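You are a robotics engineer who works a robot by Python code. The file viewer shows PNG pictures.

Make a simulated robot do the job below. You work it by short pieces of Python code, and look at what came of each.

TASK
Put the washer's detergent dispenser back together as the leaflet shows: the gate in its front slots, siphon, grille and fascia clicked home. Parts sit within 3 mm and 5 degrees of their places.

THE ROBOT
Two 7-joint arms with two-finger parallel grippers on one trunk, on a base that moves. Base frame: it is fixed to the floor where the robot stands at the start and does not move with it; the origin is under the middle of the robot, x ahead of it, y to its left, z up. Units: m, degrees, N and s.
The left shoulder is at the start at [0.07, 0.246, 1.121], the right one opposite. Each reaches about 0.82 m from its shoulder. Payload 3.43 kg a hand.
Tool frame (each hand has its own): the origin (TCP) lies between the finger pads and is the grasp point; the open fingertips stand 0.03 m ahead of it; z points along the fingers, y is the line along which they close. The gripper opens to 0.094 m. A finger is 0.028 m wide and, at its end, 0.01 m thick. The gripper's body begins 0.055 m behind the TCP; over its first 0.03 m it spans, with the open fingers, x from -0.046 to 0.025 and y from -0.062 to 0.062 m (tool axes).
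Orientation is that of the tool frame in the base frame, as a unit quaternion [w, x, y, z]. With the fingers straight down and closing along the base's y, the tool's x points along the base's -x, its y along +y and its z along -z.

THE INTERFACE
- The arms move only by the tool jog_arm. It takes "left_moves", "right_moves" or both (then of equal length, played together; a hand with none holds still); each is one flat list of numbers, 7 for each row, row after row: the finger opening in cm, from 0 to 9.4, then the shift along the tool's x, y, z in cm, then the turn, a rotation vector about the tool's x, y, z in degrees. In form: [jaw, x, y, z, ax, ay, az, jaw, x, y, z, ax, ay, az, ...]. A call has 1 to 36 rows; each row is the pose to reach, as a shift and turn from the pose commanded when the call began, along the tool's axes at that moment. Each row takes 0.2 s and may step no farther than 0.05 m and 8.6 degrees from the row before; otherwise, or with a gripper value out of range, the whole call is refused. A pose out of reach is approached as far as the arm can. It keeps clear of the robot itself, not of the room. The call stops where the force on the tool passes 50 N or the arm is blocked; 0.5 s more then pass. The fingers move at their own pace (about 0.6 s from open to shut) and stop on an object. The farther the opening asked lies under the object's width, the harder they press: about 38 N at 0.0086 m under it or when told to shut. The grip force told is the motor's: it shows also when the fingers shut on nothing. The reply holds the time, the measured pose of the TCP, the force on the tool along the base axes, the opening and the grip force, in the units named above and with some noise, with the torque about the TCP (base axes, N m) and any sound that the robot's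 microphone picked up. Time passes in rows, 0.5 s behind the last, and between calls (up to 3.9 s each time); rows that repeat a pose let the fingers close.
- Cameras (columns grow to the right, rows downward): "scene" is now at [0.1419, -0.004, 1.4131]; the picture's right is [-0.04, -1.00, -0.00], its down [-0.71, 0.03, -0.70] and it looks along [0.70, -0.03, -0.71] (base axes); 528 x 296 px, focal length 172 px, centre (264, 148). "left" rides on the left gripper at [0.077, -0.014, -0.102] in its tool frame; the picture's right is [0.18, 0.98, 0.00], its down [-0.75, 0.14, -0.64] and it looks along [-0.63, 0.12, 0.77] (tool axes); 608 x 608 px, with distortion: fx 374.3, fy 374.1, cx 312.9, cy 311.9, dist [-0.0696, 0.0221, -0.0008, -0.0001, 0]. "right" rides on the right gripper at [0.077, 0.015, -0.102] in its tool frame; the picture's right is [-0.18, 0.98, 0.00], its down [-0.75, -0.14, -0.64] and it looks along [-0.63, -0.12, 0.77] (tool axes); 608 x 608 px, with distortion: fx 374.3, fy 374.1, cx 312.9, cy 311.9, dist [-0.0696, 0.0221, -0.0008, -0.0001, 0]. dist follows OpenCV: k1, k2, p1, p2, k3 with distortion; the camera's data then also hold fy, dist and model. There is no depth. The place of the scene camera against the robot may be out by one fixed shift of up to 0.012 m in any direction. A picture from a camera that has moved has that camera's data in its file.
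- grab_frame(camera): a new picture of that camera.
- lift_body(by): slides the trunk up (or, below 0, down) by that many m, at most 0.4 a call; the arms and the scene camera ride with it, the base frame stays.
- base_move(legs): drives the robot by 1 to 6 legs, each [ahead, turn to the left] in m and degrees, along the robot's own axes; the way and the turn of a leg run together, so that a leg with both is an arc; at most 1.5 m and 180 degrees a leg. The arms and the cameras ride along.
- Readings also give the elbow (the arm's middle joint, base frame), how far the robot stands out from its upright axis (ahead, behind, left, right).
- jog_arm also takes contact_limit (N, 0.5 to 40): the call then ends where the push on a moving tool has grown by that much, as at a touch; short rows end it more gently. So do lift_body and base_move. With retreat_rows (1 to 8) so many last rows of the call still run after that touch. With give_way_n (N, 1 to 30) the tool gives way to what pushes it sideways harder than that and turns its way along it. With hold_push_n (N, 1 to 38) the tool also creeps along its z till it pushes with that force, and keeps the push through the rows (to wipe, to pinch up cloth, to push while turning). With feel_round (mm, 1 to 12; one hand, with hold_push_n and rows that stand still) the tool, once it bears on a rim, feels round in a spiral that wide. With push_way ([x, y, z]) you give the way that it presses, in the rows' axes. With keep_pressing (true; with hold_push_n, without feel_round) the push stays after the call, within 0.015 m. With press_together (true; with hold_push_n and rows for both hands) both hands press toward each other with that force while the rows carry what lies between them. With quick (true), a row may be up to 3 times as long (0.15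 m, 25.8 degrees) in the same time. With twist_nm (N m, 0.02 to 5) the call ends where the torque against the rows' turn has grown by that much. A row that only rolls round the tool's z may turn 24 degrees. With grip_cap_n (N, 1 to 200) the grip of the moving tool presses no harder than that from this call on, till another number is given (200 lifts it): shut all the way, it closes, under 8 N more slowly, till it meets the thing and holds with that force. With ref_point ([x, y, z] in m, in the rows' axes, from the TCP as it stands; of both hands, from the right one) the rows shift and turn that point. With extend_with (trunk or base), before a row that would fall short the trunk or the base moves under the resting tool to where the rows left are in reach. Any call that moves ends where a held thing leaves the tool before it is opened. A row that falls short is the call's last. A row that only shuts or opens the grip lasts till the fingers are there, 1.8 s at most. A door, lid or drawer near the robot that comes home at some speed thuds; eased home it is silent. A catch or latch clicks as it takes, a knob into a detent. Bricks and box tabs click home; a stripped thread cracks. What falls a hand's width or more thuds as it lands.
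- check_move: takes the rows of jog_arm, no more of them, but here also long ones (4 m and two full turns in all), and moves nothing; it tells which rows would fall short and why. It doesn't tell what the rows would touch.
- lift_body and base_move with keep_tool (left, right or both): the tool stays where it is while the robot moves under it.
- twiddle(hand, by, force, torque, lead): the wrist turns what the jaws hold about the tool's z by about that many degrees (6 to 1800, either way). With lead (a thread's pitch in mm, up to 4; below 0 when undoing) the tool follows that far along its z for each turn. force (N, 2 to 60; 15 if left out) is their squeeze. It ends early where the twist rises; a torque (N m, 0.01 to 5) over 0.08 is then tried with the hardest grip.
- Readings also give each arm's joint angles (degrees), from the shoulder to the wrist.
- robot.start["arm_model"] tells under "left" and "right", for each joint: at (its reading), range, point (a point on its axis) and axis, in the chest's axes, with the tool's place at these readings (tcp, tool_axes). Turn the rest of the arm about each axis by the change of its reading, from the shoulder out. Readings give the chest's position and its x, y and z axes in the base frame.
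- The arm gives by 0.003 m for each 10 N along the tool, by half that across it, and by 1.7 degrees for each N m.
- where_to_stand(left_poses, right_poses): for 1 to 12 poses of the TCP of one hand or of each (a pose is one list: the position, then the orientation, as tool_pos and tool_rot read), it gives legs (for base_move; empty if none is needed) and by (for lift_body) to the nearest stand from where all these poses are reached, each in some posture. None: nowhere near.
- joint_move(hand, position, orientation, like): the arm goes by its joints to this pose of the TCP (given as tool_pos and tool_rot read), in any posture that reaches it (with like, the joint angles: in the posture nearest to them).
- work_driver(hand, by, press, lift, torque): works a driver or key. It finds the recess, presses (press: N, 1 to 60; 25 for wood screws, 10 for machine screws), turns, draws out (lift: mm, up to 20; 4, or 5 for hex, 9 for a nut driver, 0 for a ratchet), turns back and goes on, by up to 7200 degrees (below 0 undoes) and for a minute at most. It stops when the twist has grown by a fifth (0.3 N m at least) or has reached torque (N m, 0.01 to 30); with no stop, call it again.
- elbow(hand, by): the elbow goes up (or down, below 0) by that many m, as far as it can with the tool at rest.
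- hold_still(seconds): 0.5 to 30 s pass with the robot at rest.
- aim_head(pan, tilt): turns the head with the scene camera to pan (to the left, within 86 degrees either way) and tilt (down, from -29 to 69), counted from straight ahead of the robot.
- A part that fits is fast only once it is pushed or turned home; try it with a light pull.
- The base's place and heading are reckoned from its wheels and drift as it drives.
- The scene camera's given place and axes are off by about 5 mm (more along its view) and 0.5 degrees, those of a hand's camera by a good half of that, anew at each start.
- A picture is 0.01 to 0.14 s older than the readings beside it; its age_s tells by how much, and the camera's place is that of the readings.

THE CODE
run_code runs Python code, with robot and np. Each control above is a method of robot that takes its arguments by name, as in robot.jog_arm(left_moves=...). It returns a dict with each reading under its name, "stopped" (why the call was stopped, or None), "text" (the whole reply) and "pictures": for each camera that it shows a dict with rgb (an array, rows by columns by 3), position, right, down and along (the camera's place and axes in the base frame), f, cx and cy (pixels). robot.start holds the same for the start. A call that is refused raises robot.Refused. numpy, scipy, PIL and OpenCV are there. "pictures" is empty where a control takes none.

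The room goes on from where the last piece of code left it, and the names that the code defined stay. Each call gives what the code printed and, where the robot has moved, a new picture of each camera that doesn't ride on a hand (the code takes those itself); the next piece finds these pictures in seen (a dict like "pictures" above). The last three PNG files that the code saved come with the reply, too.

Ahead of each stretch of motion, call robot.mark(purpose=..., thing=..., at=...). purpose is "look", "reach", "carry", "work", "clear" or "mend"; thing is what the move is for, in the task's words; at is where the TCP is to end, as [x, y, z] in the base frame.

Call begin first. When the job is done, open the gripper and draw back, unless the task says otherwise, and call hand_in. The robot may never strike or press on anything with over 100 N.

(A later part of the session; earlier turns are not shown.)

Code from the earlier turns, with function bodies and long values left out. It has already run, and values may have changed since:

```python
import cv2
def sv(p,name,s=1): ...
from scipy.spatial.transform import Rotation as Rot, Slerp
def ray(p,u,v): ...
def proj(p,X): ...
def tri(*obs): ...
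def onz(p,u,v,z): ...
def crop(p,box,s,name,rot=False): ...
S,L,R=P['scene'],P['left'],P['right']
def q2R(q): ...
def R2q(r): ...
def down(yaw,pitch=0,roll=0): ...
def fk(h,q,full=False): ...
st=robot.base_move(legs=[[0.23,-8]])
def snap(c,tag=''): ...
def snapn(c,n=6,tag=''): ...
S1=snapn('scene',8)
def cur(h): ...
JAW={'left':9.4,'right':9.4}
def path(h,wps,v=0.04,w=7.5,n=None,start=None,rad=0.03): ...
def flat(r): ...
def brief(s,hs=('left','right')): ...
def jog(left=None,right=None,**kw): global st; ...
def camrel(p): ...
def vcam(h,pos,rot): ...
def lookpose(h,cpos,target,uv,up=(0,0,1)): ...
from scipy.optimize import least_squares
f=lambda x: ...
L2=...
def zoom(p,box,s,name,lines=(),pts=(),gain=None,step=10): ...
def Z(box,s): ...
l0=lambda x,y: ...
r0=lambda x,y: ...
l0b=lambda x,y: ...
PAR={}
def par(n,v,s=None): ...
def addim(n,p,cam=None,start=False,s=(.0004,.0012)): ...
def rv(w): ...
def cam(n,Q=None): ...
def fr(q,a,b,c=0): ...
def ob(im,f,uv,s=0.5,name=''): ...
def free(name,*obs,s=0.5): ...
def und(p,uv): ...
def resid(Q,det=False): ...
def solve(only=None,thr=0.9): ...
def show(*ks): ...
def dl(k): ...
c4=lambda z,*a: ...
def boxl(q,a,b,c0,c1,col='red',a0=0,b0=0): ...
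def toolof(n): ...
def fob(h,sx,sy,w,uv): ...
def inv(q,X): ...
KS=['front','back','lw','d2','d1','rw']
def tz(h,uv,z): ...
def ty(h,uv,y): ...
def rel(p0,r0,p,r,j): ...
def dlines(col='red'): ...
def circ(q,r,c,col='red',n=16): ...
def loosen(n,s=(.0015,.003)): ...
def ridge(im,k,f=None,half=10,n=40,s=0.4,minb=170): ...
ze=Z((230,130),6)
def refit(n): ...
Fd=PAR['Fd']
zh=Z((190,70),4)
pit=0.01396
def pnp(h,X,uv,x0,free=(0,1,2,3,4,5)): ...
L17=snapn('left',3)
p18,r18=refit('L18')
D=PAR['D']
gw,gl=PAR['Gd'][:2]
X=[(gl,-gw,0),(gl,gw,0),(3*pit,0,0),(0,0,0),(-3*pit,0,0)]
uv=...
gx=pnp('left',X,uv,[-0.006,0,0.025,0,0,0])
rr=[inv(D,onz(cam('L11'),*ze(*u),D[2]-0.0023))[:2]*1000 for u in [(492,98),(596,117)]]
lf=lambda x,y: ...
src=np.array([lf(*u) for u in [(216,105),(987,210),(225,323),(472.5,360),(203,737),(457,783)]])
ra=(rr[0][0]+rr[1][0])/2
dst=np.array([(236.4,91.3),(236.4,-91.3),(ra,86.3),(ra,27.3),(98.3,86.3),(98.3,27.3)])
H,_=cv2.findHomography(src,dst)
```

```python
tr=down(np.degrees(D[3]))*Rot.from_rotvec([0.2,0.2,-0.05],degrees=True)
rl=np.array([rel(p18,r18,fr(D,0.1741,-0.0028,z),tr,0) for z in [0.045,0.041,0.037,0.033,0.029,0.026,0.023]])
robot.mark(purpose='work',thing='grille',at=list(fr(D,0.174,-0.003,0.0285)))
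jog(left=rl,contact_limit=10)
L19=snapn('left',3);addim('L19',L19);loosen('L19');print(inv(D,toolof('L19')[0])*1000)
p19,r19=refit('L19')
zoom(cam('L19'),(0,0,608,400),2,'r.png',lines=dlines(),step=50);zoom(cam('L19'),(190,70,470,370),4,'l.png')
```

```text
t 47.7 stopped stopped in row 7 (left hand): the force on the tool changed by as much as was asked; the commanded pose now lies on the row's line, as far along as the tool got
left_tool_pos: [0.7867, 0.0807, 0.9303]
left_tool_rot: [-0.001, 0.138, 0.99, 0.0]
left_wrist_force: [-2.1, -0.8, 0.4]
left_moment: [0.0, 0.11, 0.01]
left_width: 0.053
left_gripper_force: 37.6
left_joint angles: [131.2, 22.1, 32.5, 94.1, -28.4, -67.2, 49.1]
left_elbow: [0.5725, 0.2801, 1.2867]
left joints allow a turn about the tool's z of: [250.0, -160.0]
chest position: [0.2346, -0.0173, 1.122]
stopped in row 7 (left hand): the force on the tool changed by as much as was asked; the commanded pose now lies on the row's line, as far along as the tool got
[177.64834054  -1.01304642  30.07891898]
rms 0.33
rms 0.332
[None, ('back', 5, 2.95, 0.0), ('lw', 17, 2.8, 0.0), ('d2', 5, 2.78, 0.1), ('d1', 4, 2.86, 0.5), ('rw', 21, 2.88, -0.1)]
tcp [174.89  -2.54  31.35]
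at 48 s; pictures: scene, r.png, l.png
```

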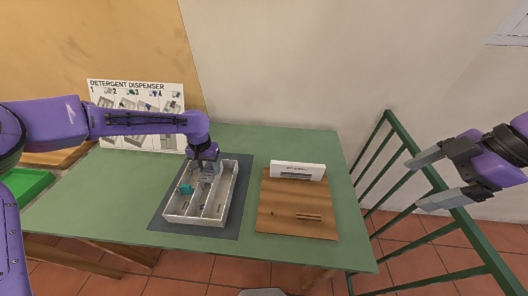

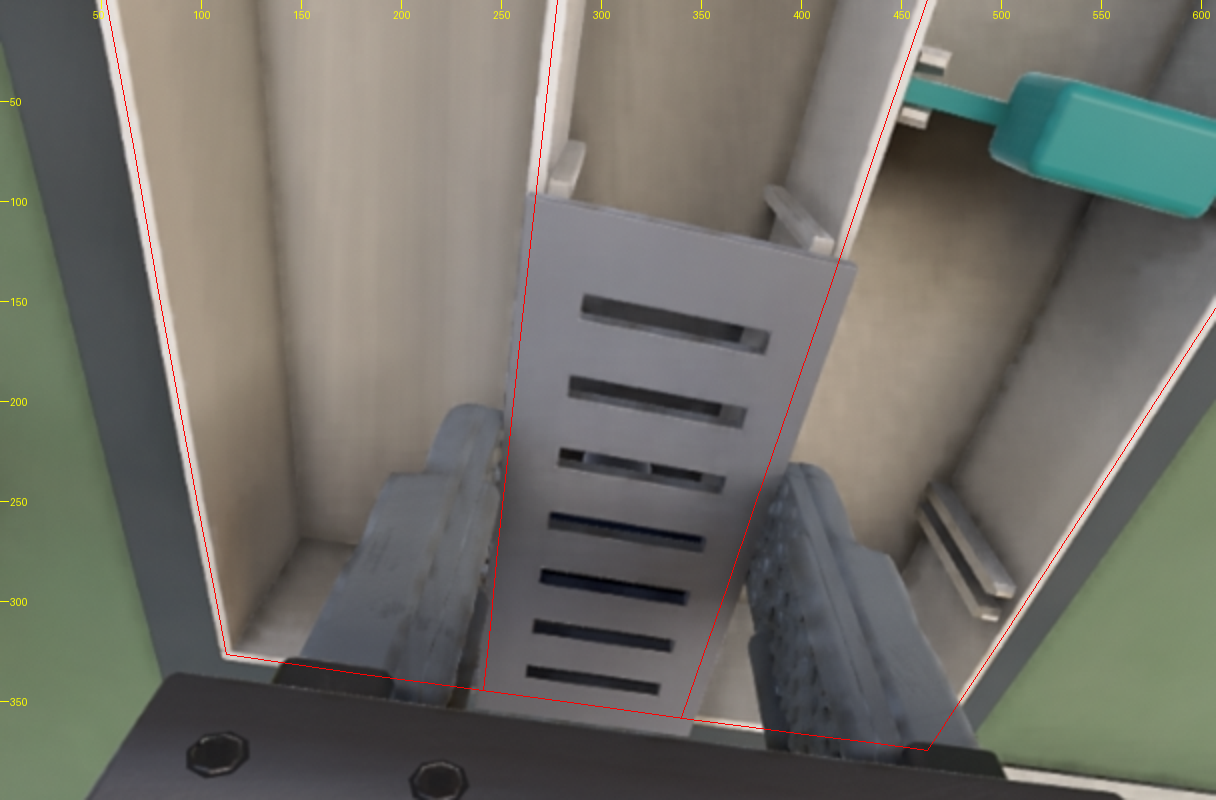

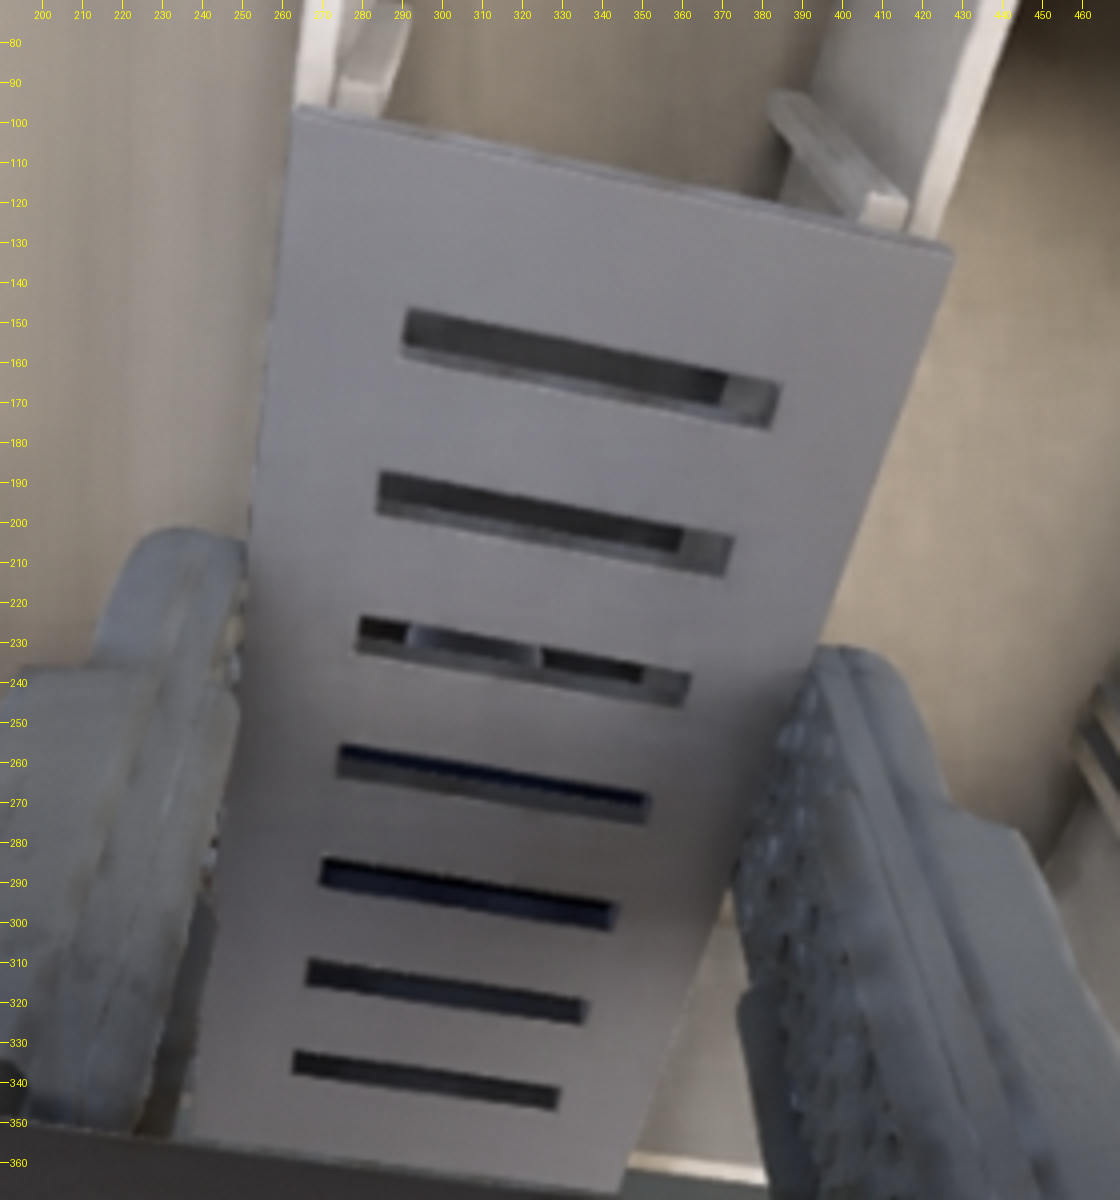

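```python
robot.mark(purpose='work',thing='grille',at=list(fr(D,0.1795,-0.003,0.033)))
jog(left=np.array([[6.2,0,0,0,0,0,0],[6.2,-0.15,0,-0.7,0,0,0],[5.6,-0.35,-0.04,-1.3,0,0,0],[2.2,-0.35,-0.04,-1.3,0,0,0]]))
L20=snapn('left',3);addim('L20',L20);loosen('L20');p20,r20=refit('L20')
zoom(cam('L20'),(190,50,470,350),4,'s.png')
if st['left_width']<0.03 and abs(st['left_wrist_force'][2])<3:
    jog(left=np.array([[2.2,0,0,z,0,0,0] for z in [0.5,0.8,1.05,1.3,1.55,1.8,2.0]]),contact_limit=20)
    L21=snapn('left',3);addim('L21',L21);loosen('L21');p21,r21=refit('L21')
    zoom(cam('L21'),(190,60,470,360),4,'l.png')
```

```text
t 49.4 stopped None
left_tool_pos: [0.7901, 0.0799, 0.9416]
left_tool_rot: [-0.002, 0.139, 0.99, -0.004]
left_wrist_force: [1.1, 0.7, 0.3]
left_moment: [0.01, 0.01, 0.0]
left_width: 0.0219
left_gripper_force: 0.1
left_joint angles: [132.1, 22.3, 33.0, 93.1, -26.5, -69.1, 48.7]
left_elbow: [0.5712, 0.2793, 1.2835]
left joints allow a turn about the tool's z of: [250.0, -160.0]
chest position: [0.2351, -0.0173, 1.122]
rms 0.33
rms 0.329
[None, ('back', 14, 3.03, -0.0), ('lw', 20, 2.81, 0.0), ('d2', 5, 2.67, -0.0), None, ('rw', 20, 2.92, -0.0)]
tcp [178.92  -2.93  44.55]
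t 51.6 stopped stopped in row 7 (left hand): the force on the tool changed by as much as was asked; the commanded pose now lies on the row's line, as far along as the tool got
left_tool_pos: [0.7907, 0.08, 0.9321]
left_tool_rot: [0.0, 0.138, 0.99, -0.001]
left_wrist_force: [-0.7, -1.4, 2.4]
left_moment: [0.05, 0.03, 0.02]
left_width: 0.0215
left_gripper_force: 0.1
left_joint angles: [131.6, 21.6, 32.2, 93.3, -27.2, -67.4, 48.3]
left_elbow: [0.5716, 0.2759, 1.2859]
left joints allow a turn about the tool's z of: [250.0, -160.0]
chest position: [0.2344, -0.0174, 1.1217]
heard: snap
stopped in row 7 (left hand): the force on the tool changed by as much as was asked; the commanded pose now lies on the row's line, as far along as the tool got
rms 0.33
rms 0.329
[None, ('back', 13, 3.0, 0.0), ('lw', 19, 2.81, 0.0), ('d2', 5, 2.7, -0.1), None, ('rw', 20, 2.9, 0.0)]
tcp [178.42  -2.58  35.5 ]
at 52 s; pictures: scene, s.png, l.png
```

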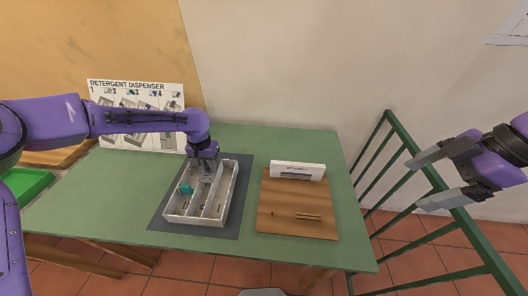

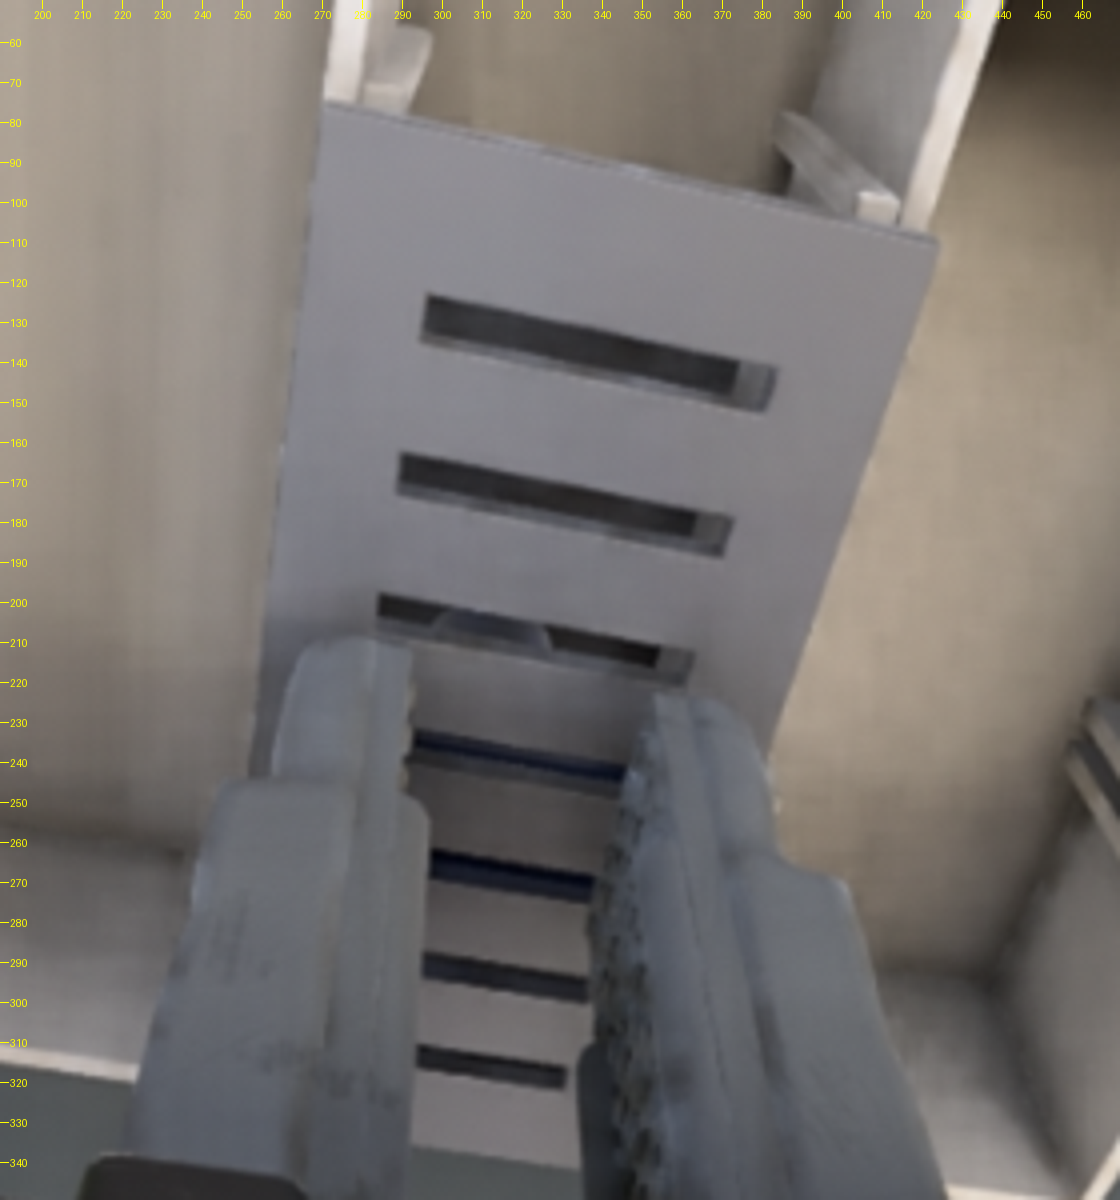

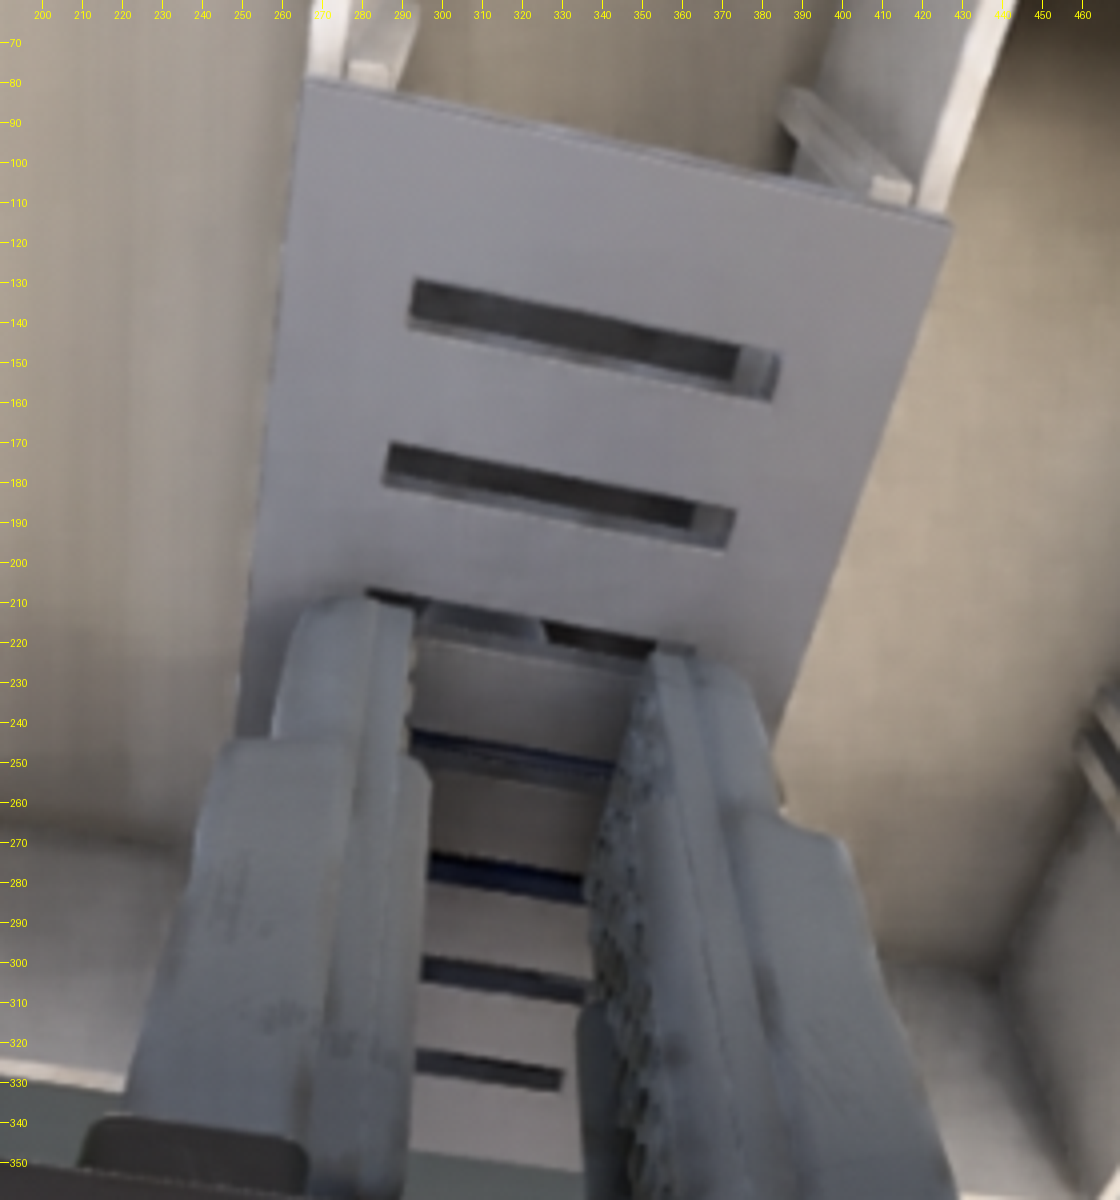

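```python
zi=Z((190,60),4)
X=[(gl,-gw,0),(gl,gw,0),(3*pit,0,0),(2*pit,0,0),(-3*pit,0.016,0)]
uv=[zi(303,80),zi(953,226),c4(zi,(414,276),(782,355),(773,402),(407,326)),c4(zi,(388,440),(738,510),(724,550),(381,484)),zi(562,1082)]
gx=pnp('left',X,uv,[0,0,0.032,0,0,0])
for e in [-1,0,1]: print(inv(D,p21+r21.apply(gx[:3]+rv(gx[3:])@[e*gl,0,0]))*1000)
zoom(cam('L7'),(10,70,130,160),10,'l.png');zoom(cam('L1'),(0,60,170,190),8,'r.png');zoom(cam('R3'),(165,160,245,250),12,'s.png',gain=(90,230))
```

```text
pos mm [-1.52 -0.35 31.72] rot deg [-0.69 -0.39  0.03] rms 0.07
[236.53159173  -3.02020949   4.04402842]
[179.87450513  -2.97643151   3.77962127]
[123.21741854  -2.93265354   3.51521412]
at 52 s; pictures: l.png, r.png, s.png
```

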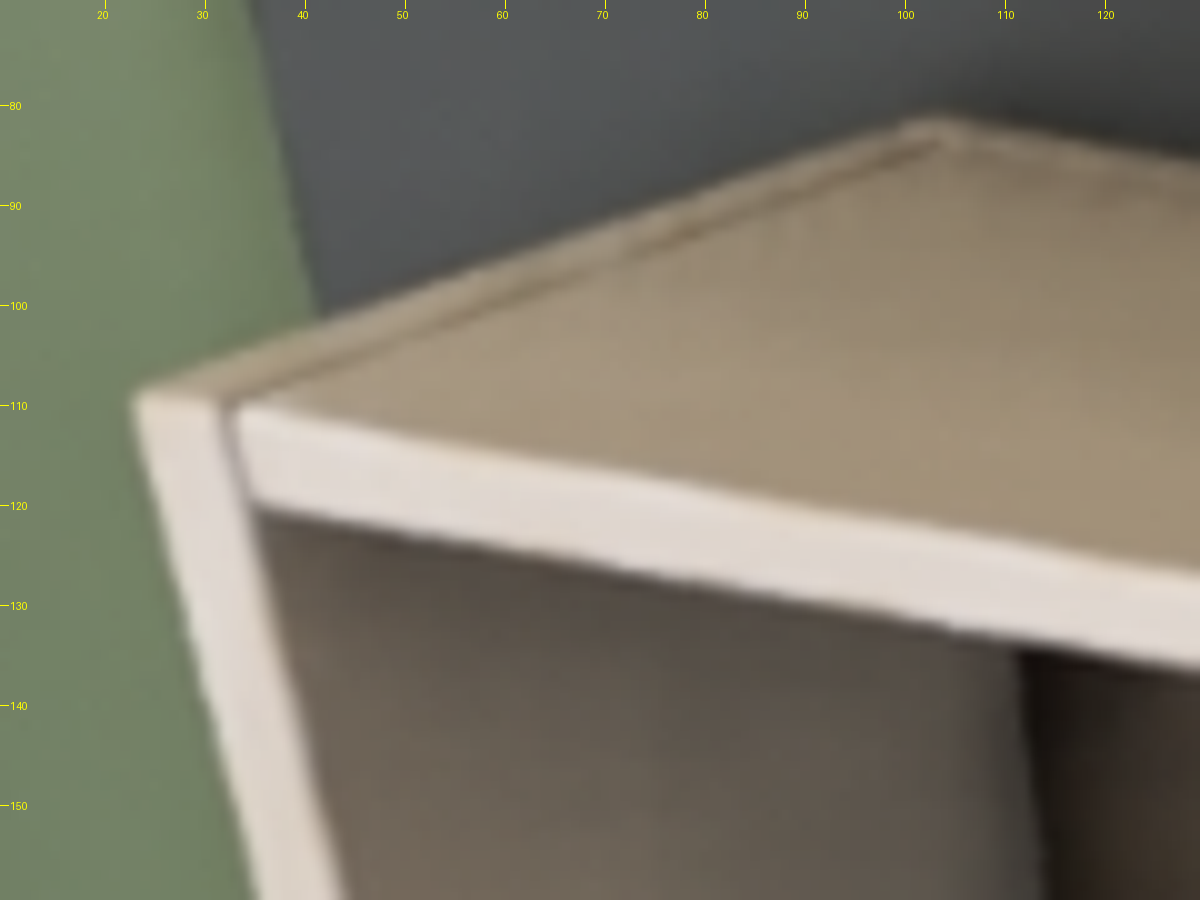

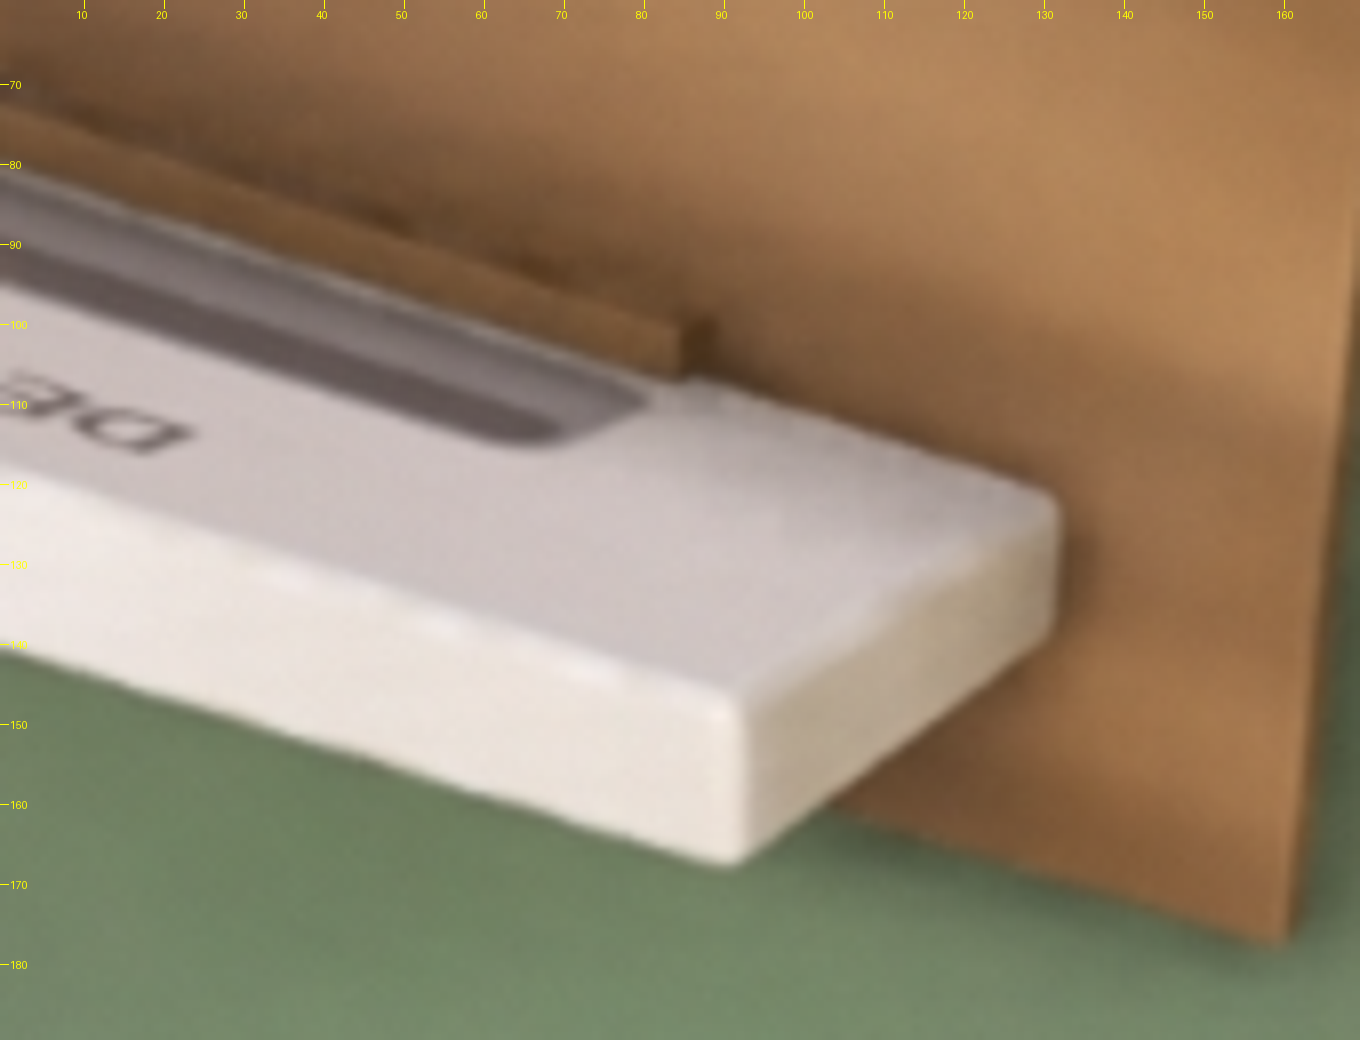

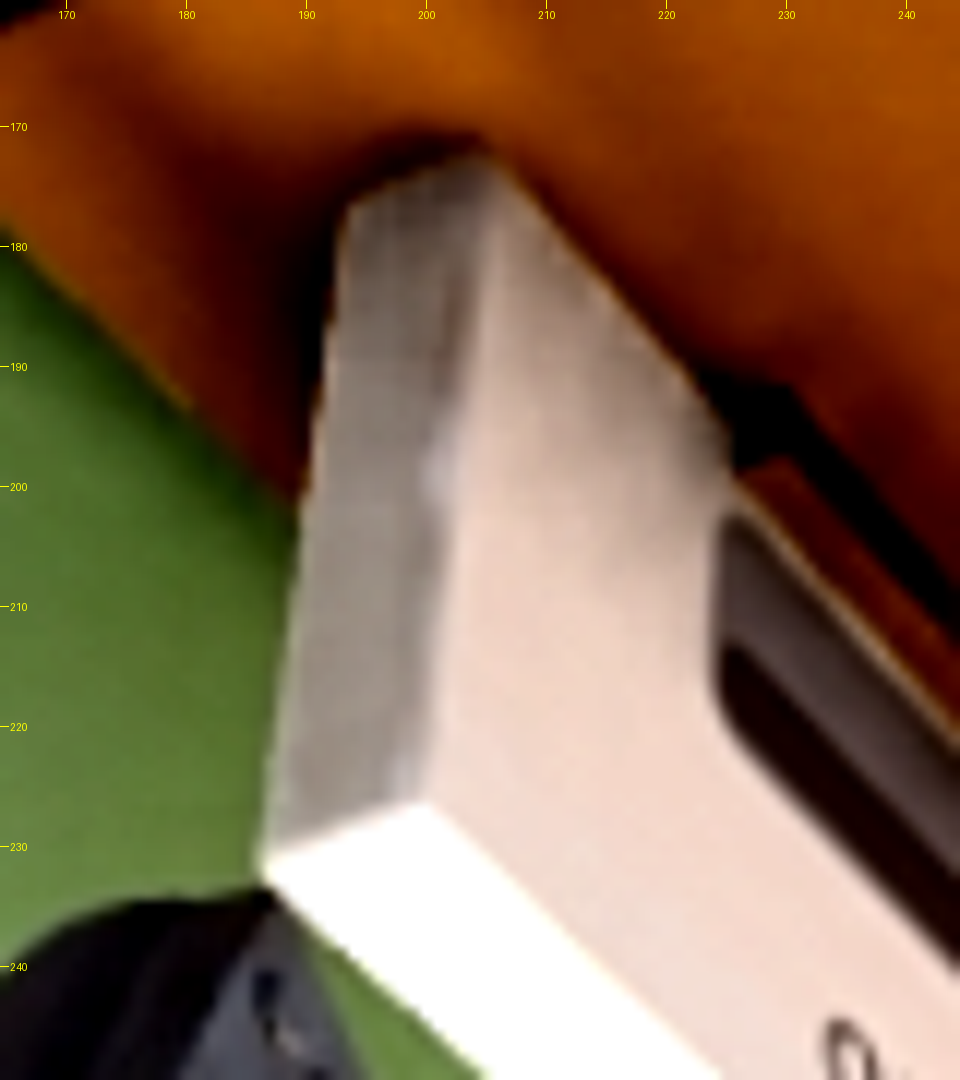

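```python
tr=down(np.degrees(D[3]))
rl=np.array([rel(p21,r21,fr(D,0.1785,-0.003,0.041),tr,3.5),rel(p21,r21,fr(D,0.1785,-0.003,0.042),tr,6.4),rel(p21,r21,fr(D,0.1785,-0.003,0.041),tr,6.4),rel(p21,r21,fr(D,0.1785,-0.003,0.039),tr,6.4),rel(p21,r21,fr(D,0.1785,-0.003,0.036),tr,6.4),rel(p21,r21,fr(D,0.1785,-0.003,0.0332),tr,6.4)])
robot.mark(purpose='work',thing='grille',at=list(fr(D,0.1785,-0.003,0.033)))
jog(left=rl,contact_limit=8)
L22=snapn('left',3);addim('L22',L22);loosen('L22');p22,r22=refit('L22')
lg=lambda x,y:und(L2,[(280+(1590-x)/6-.5,(1140-y)/6-.5)])[0,:2]
Xd=[(237.9,92.8,0),(237.9,-92.8,0),(237.9,-92.8,-56),(236.2,23.9,3),(236.2,-29.9,3),(122.9,-29.9,3),(122.9,23.9,3),(234.9,89.8,-53),(234.9,-29.9,-53)]
ud=[(1080,236),(1491,468),(1479,578),(1226,314),(1343,380),(1187,584),(1075,512),(1070,343),(1329,492)]
Xf=[(-8.5,99,84),(8.5,99,84),(8.5,-99,84),(-8.5,-99,84),(-8.5,99,0),(-8.5,-99,0),(8.5,-99,0)]
uf=[(729,607),(752,577),(1180,860),(1155,895),(697,776),(1131,1084),(1157,1045)]
U=np.array([lg(*u) for u in ud+uf])
def dlt(o):
    X=np.c_[np.vstack([Xd,np.array(Xf)+[o[0],0,o[1]]])/100,np.ones(len(U))];A=[];b=[]
    for x,u in zip(X,U): A+=[np.r_[x,0*x,-u[0]*x[:3]],np.r_[0*x,x,-u[1]*x[:3]]];b+=list(u)
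    Pm=np.r_[np.linalg.lstsq(np.array(A),b,rcond=None)[0],1].reshape(3,4);y=X@Pm.T;return ((y[:,:2]/y[:,2:]-U)*374).ravel()
for z in [-56,-55,-53]:
    s=least_squares(lambda a:dlt([a[0],z]),[0]);print(z,s.x,np.sqrt(np.mean(s.fun**2)))
print('drawer bottom',inv(D,onz(cam('L7'),*Z((10,70),10)(925,117),D[2]-0.056))*1000)
```

```text
t 53.3 stopped None
left_tool_pos: [0.7898, 0.0797, 0.9307]
left_tool_rot: [-0.001, 0.137, 0.991, 0.0]
left_wrist_force: [0.0, 1.1, 0.1]
left_moment: [0.01, -0.01, -0.03]
left_width: 0.0637
left_gripper_force: 0.1
left_joint angles: [131.4, 21.2, 31.9, 93.4, -27.4, -66.7, 48.3]
left_elbow: [0.5751, 0.2726, 1.2831]
left joints allow a turn about the tool's z of: [250.0, -160.0]
chest position: [0.2343, -0.017, 1.1227]
rms 0.328
rms 0.327
[None, ('back', 6, 2.99, 0.0), ('lw', 15, 2.79, -0.0), ('d2', 5, 2.77, -0.0), None, ('rw', 20, 2.87, -0.0)]
tcp [178.64  -2.93  31.97]
-56 [-7.65109679] 0.22589089907063342
-55 [-8.4303073] 0.22397387514611072
-53 [-9.99363192] 0.22444603144255243
drawer bottom [ -1.70301816  92.2663931  -55.98832931]
at 53 s; pictures: scene
```

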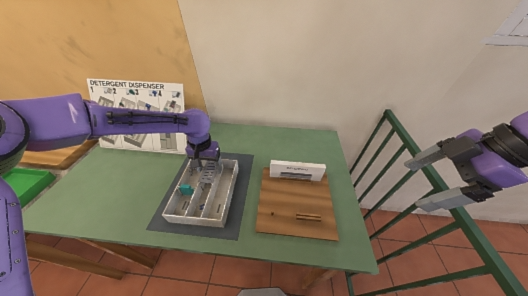

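```python
jog(left=np.array([[0,0,0,0,0,0,0]]+[[0,0,0,z,0,0,0] for z in [-0.2,-0.35,-0.35,-0.35]]),grip_cap_n=15)
L23=snapn('left',3);addim('L23',L23);loosen('L23',(.003,.02));print(inv(D,toolof('L23')[0])*1000);p23,r23=refit('L23');print(PAR['iL23'],PAR['iL22'])
zoom(cam('L22'),(190,60,470,360),4,'s.png');zoom(cam('L23'),(190,60,470,360),4,'l.png')
```

```text
t 55.1 stopped None
left_tool_pos: [0.7924, 0.0793, 0.9308]
left_tool_rot: [0.002, 0.138, 0.99, 0.0]
left_wrist_force: [0.7, -0.8, -4.0]
left_mean force: [0.26, -0.3, -3.87]
left_moment: [-0.09, -0.18, -0.03]
left_width: 0.0533
left_gripper_force: 12.7
left_joint angles: [131.7, 21.4, 31.8, 93.6, -27.5, -66.5, 48.1]
left_elbow: [0.5719, 0.2744, 1.2884]
left joints allow a turn about the tool's z of: [250.0, -160.0]
chest position: [0.2347, -0.0167, 1.1227]
[179.60246596  -0.39865834  32.95710961]
rms 0.326
rms 0.325
[None, ('back', 7, 2.96, -0.1), ('lw', 16, 2.8, 0.0), ('d2', 5, 2.73, -0.2), None, ('rw', 20, 2.9, -0.1)]
tcp [178.67  -2.92  31.56]
[-0.00266553 -0.00059133  0.00023843  0.01067487  0.00270219  0.0039848 ] [-0.00105211 -0.00077723 -0.0015018   0.00165094 -0.00039987  0.00082937]
at 55 s; pictures: scene, s.png, l.png
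```

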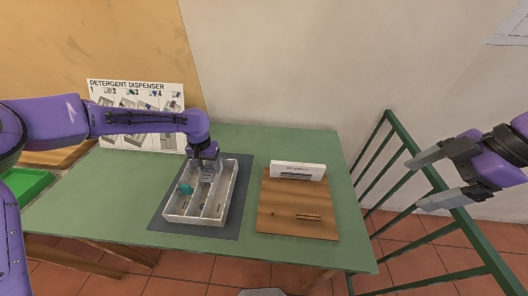

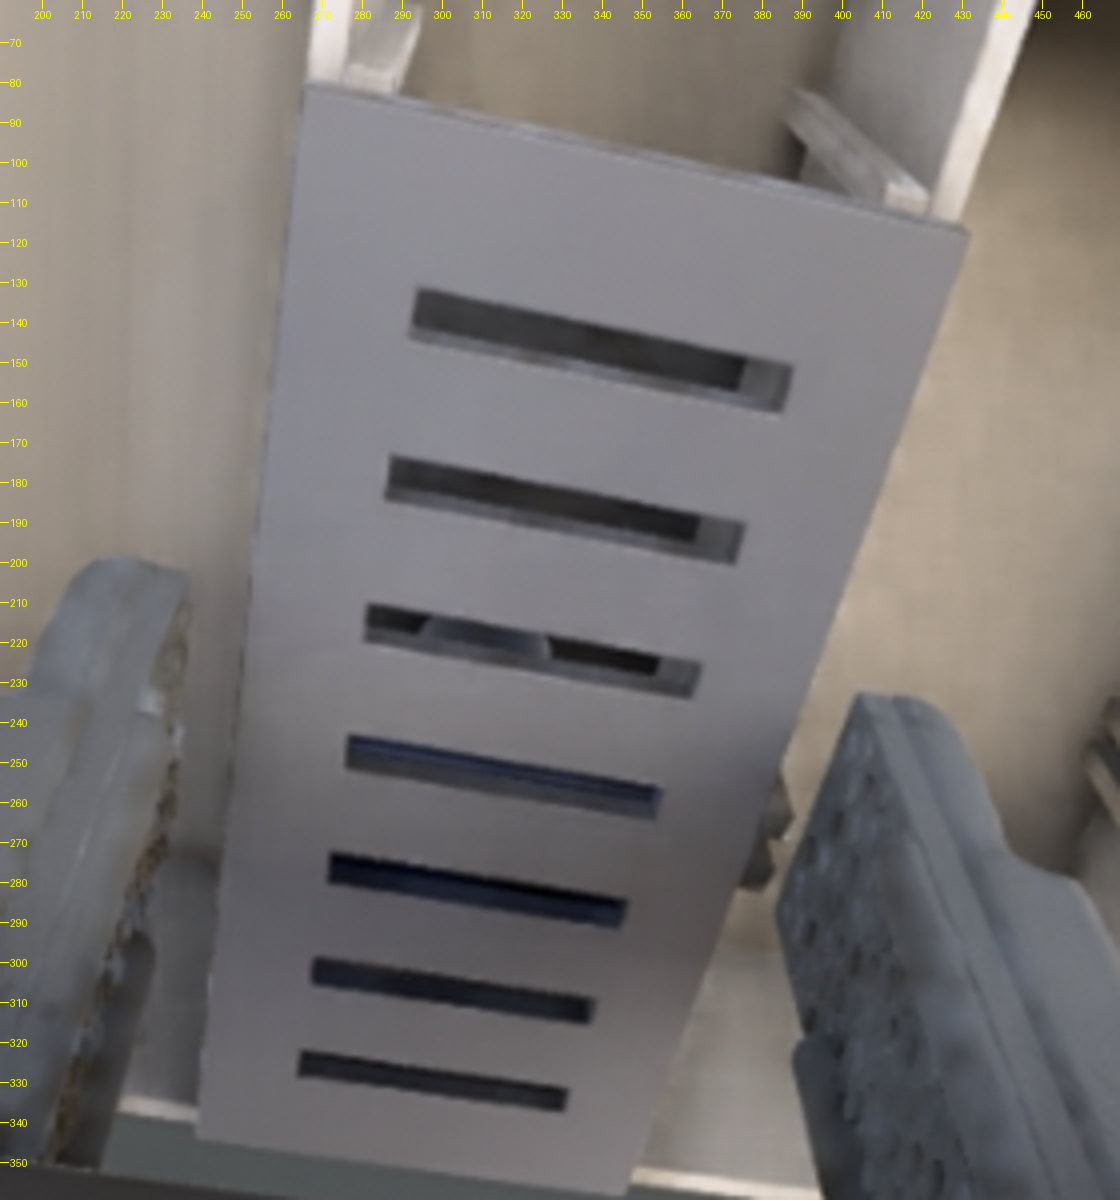

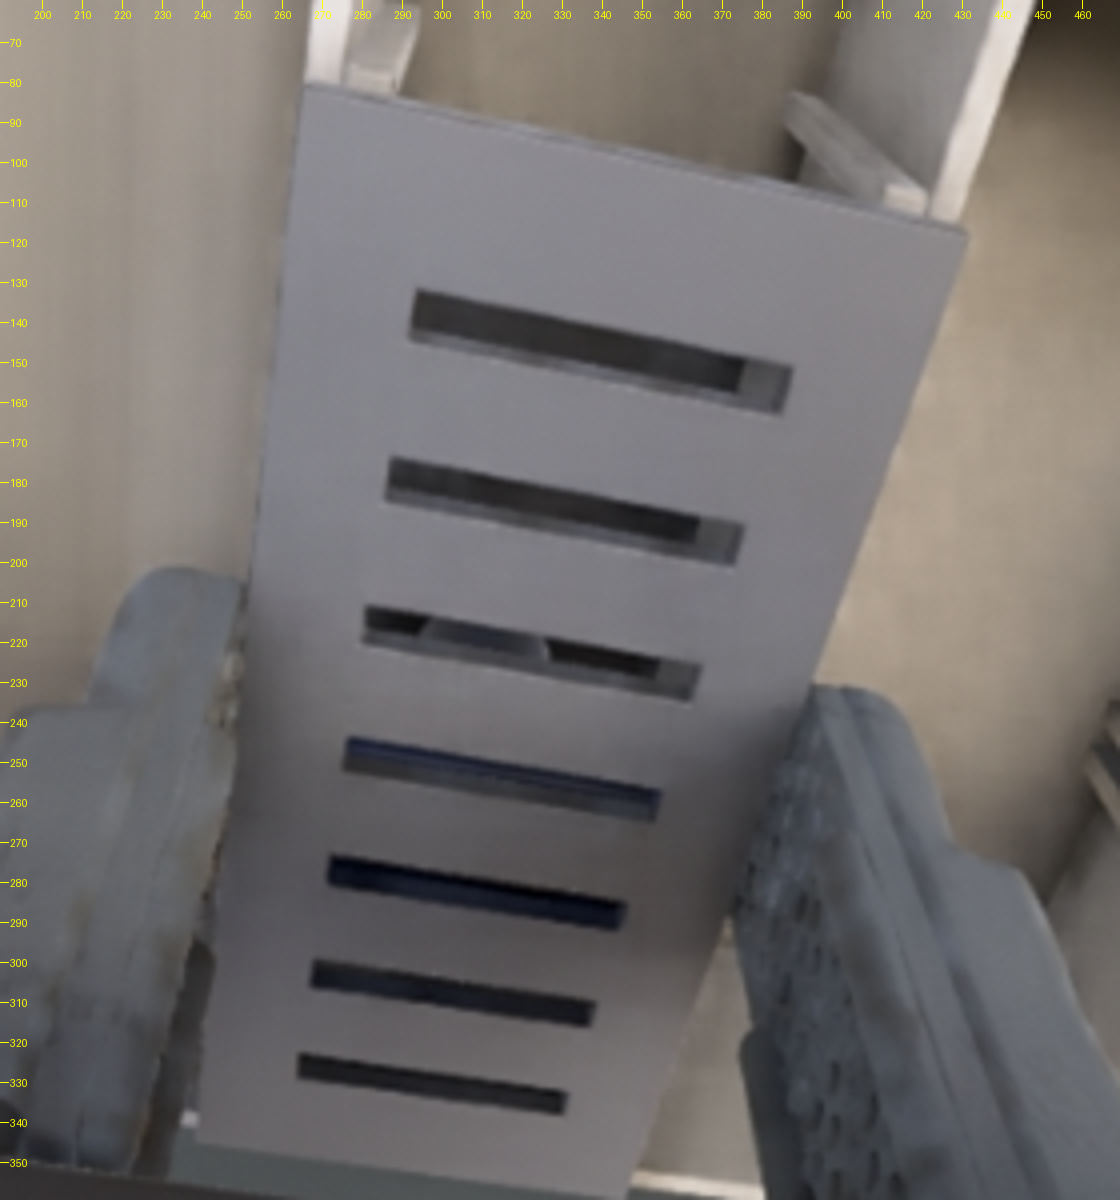

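```python
lp,lr=lookpose('left',fr(D,0.245,0.185,0.14),fr(D,0,0.0,0.025),(305,170))
print('tcp',inv(D,lp)*1000,'tips',[inv(D,lp+lr.apply([0,y,0.03]))*1000 for y in(-.057,.057)],'wrist',lp+lr.apply([0,0,-.19]))
print(proj(vcam('left',lp,lr),[fr(D,0,b,c) for b in(-.1,.1) for c in (-.05,0,.09)]).round())
p0,r0_=cur('left');JAW['left']=6.8
rl=path('left',[(p0+[0,0,0.05],r0_,7.5),(lp,lr,9.4)],v=0.035,w=8,start=(p0,r0_),rad=0.025)
rl=np.vstack([[0,0,0,0.2,0,0,0],[6.8,0,0,0.2,0,0,0],rl])
F=PAR['F'];frot=down(np.degrees(F[3])+90)
rr=path('right',[(fr(F,0,0,0.055),frot,5.0)],n=len(rl))
print(len(rl),robot.check_move(left_moves=flat(rl),right_moves=flat(rr))['text'])
print('rail',tri((S1,1163/3,332/3),(S,1187/3,288/3)))
```

```text
tcp [144.37234887 105.11149859 136.37529251] tips [array([ 96.76306478, 138.92331665, 109.1885857 ]), array([155.63638576,  42.65291172, 125.37318366])] wrist [0.92046326 0.2486943  1.15509487]
[[385. 119.]
 [385. 169.]
 [386. 259.]
 [187.  29.]
 [186. 100.]
 [184. 234.]]
25 every row is in reach
rail (array([ 0.9526, -0.7431,  0.9552]), [0.0016, 0.0016])
at 55 s; pictures: scene
```

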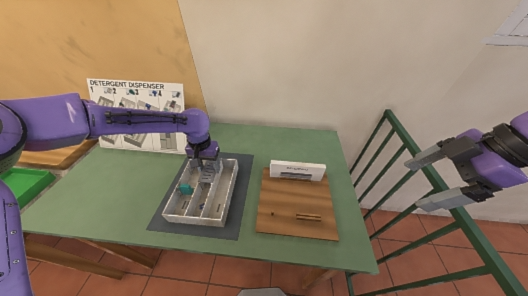

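```python
def simarm(h,rows,q=None):
    q=np.array(q if q is not None else st[h+'_joint angles'],float);C=np.array(st['chest axes']).T;c=np.array(st['chest position']);p0,R0_=fk(h,q);out=[]
    for r in rows:
        pt=p0+R0_@(r[1:4]/100);Rt=R0_@rv(np.radians(r[4:7]))
        def e(q):
            p,Rm=fk(h,q);return np.r_[pt-p,0.3*Rot.from_matrix(Rt@Rm.T).as_rotvec()]
        for i in range(4):
            e0=e(q);J=np.array([(e(q+0.01*d)-e0)/0.01 for d in np.eye(7)]).T;q=q-np.linalg.pinv(J)@e0
        out.append(np.r_[c+C@fk(h,q,True)[2][3],q])
    return np.array(out)
print(simarm('right',rr)[::4].round(2))
```

```text
[[   0.22   -0.56    1.1   149.09  100.78   71.54  127.12   -5.26 -139.67   25.68]
 [   0.25   -0.56    1.13  148.33   92.25   63.77  127.04  -18.08 -125.34   16.07]
 [   0.28   -0.56    1.17  143.62   80.73   60.04  124.56  -27.43 -111.96    8.64]
 [   0.33   -0.54    1.21  137.17   68.26   59.34  119.7   -33.21 -102.17    4.15]
 [   0.38   -0.51    1.23  130.62   55.94   59.86  112.63  -36.53  -96.3     1.48]
 [   0.44   -0.48    1.24  124.45   43.99   60.58  103.42  -38.08  -93.71   -0.64]
 [   0.47   -0.44    1.24  119.73   34.62   61.05   94.43  -38.32  -93.56   -2.49]]
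at 55 s; pictures: none, as the robot has not moved
```

```python
robot.mark(purpose='reach',thing='fascia',at=list(fr(F,0,0,0.012)))
jog(left=rl,right=rr,grip_cap_n=200)
R6=snapn('right',4);addim('R6',R6);loosen('R6');L24=snapn('left',4);addim('L24',L24);loosen('L24');print(inv(F,toolof('R6')[0])*1000)
zoom(cam('R6'),(0,0,608,400),2,'r.png',lines=boxl(PAR['F'],Fd[0],Fd[1],0,-Fd[2]),step=50);zoom(cam('L24'),(0,0,608,400),2,'l.png',lines=dlines(),step=50)
```

```text
t 60.7 stopped None
left_tool_pos: [0.7824, 0.195, 1.0356]
left_tool_rot: [0.122, 0.899, 0.091, -0.411]
left_wrist_force: [-0.3, -0.2, -0.4]
left_moment: [0.0, -0.01, -0.02]
left_width: 0.0922
left_gripper_force: 0.0
left_joint angles: [112.6, 34.7, 48.4, 54.1, 50.4, -163.8, -70.7]
left_elbow: [0.5978, 0.327, 1.2025]
right_tool_pos: [0.7332, -0.242, 0.9872]
right_tool_rot: [0.001, -0.597, 0.802, 0.001]
right_wrist_force: [0.2, -0.2, 0.3]
right_moment: [0.01, 0.03, -0.01]
right_width: 0.051
right_gripper_force: 0.1
right_joint angles: [119.7, 35.0, 61.0, 94.5, -38.5, -93.3, -2.7]
right_elbow: [0.4728, -0.4452, 1.2338]
left joints allow a turn about the tool's z of: [100.0, -270.0]
right joints allow a turn about the tool's z of: [230.0, -210.0]
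chest position: [0.2343, -0.0168, 1.1229]
[ 0.54268238 -0.37962152 54.6214466 ]
at 61 s; pictures: scene, r.png, l.png
```

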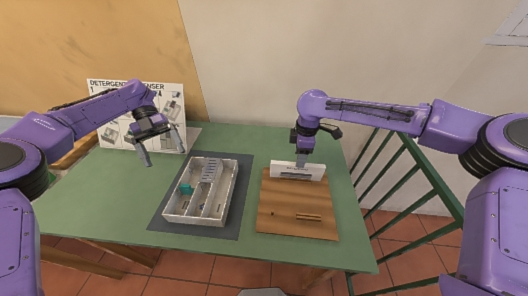

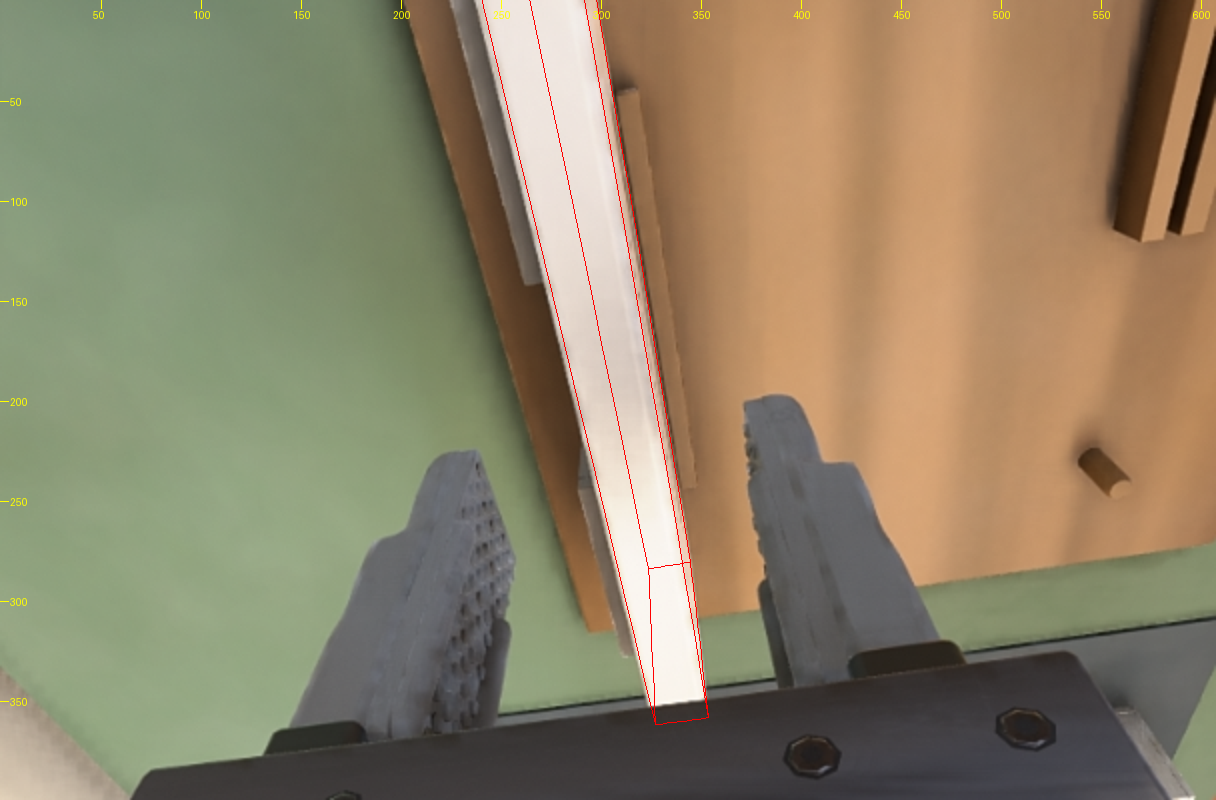

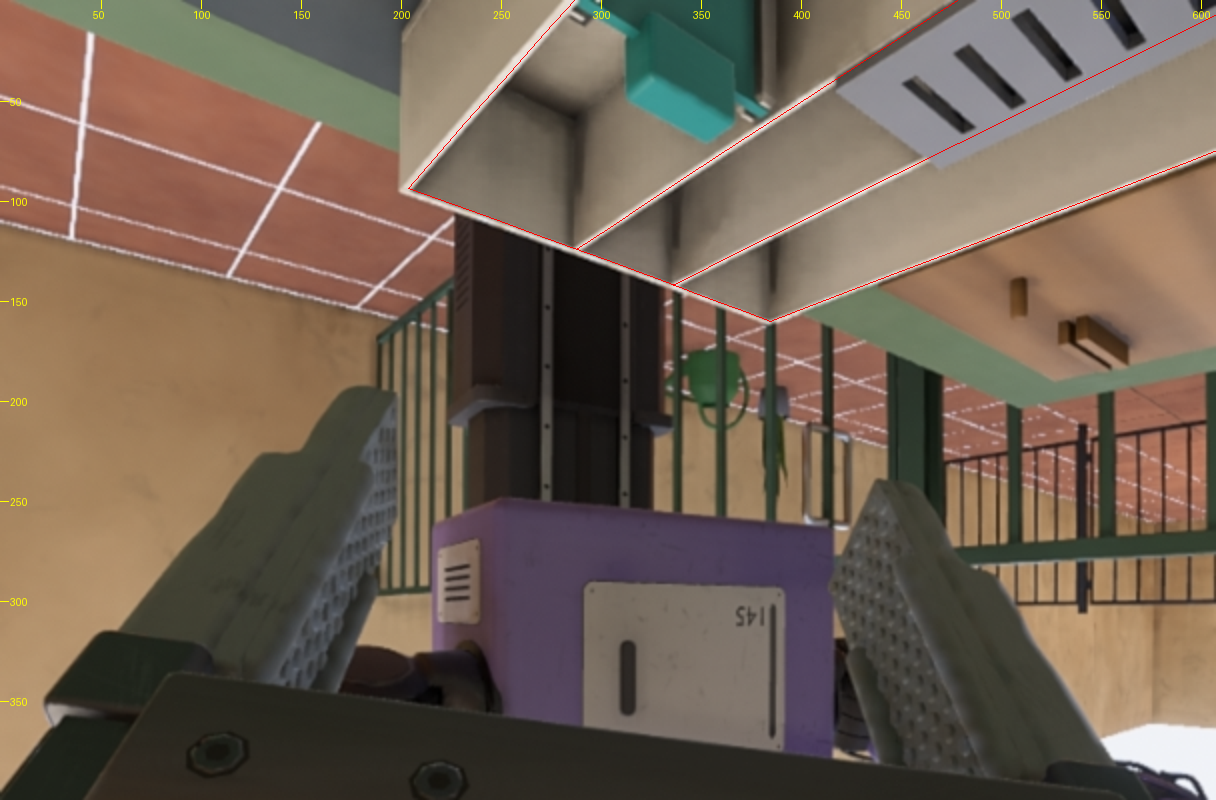

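```python
gp=fr(F,0,-0.001,0.010)
rr=path('right',[(gp,frot,3.6)],v=0.02,start=toolof('R6'));rr=np.vstack([rr,np.r_[0,rr[-1,1:]]])
jog(right=rr)
R7=snapn('right',4);addim('R7',R7);loosen('R7');print(inv(F,toolof('R7')[0])*1000)
zoom(cam('R6'),(190,0,400,370),4,'s.png');zoom(cam('R7'),(190,0,400,370),4,'r.png')
```

```text
t 62.3 stopped None
right_tool_pos: [0.733, -0.2412, 0.9449]
right_tool_rot: [0.0, -0.597, 0.802, 0.001]
right_wrist_force: [0.3, 1.3, -0.3]
right_moment: [-0.01, 0.02, 0.02]
right_width: 0.0174
right_gripper_force: 38.0
right_joint angles: [115.2, 35.1, 59.9, 95.5, -44.4, -88.1, -3.4]
right_elbow: [0.4794, -0.448, 1.2144]
right joints allow a turn about the tool's z of: [230.0, -210.0]
chest position: [0.2346, -0.0168, 1.1225]
[-0.87506566 -0.12309348 10.63303659]
at 62 s; pictures: scene, s.png, r.png
```

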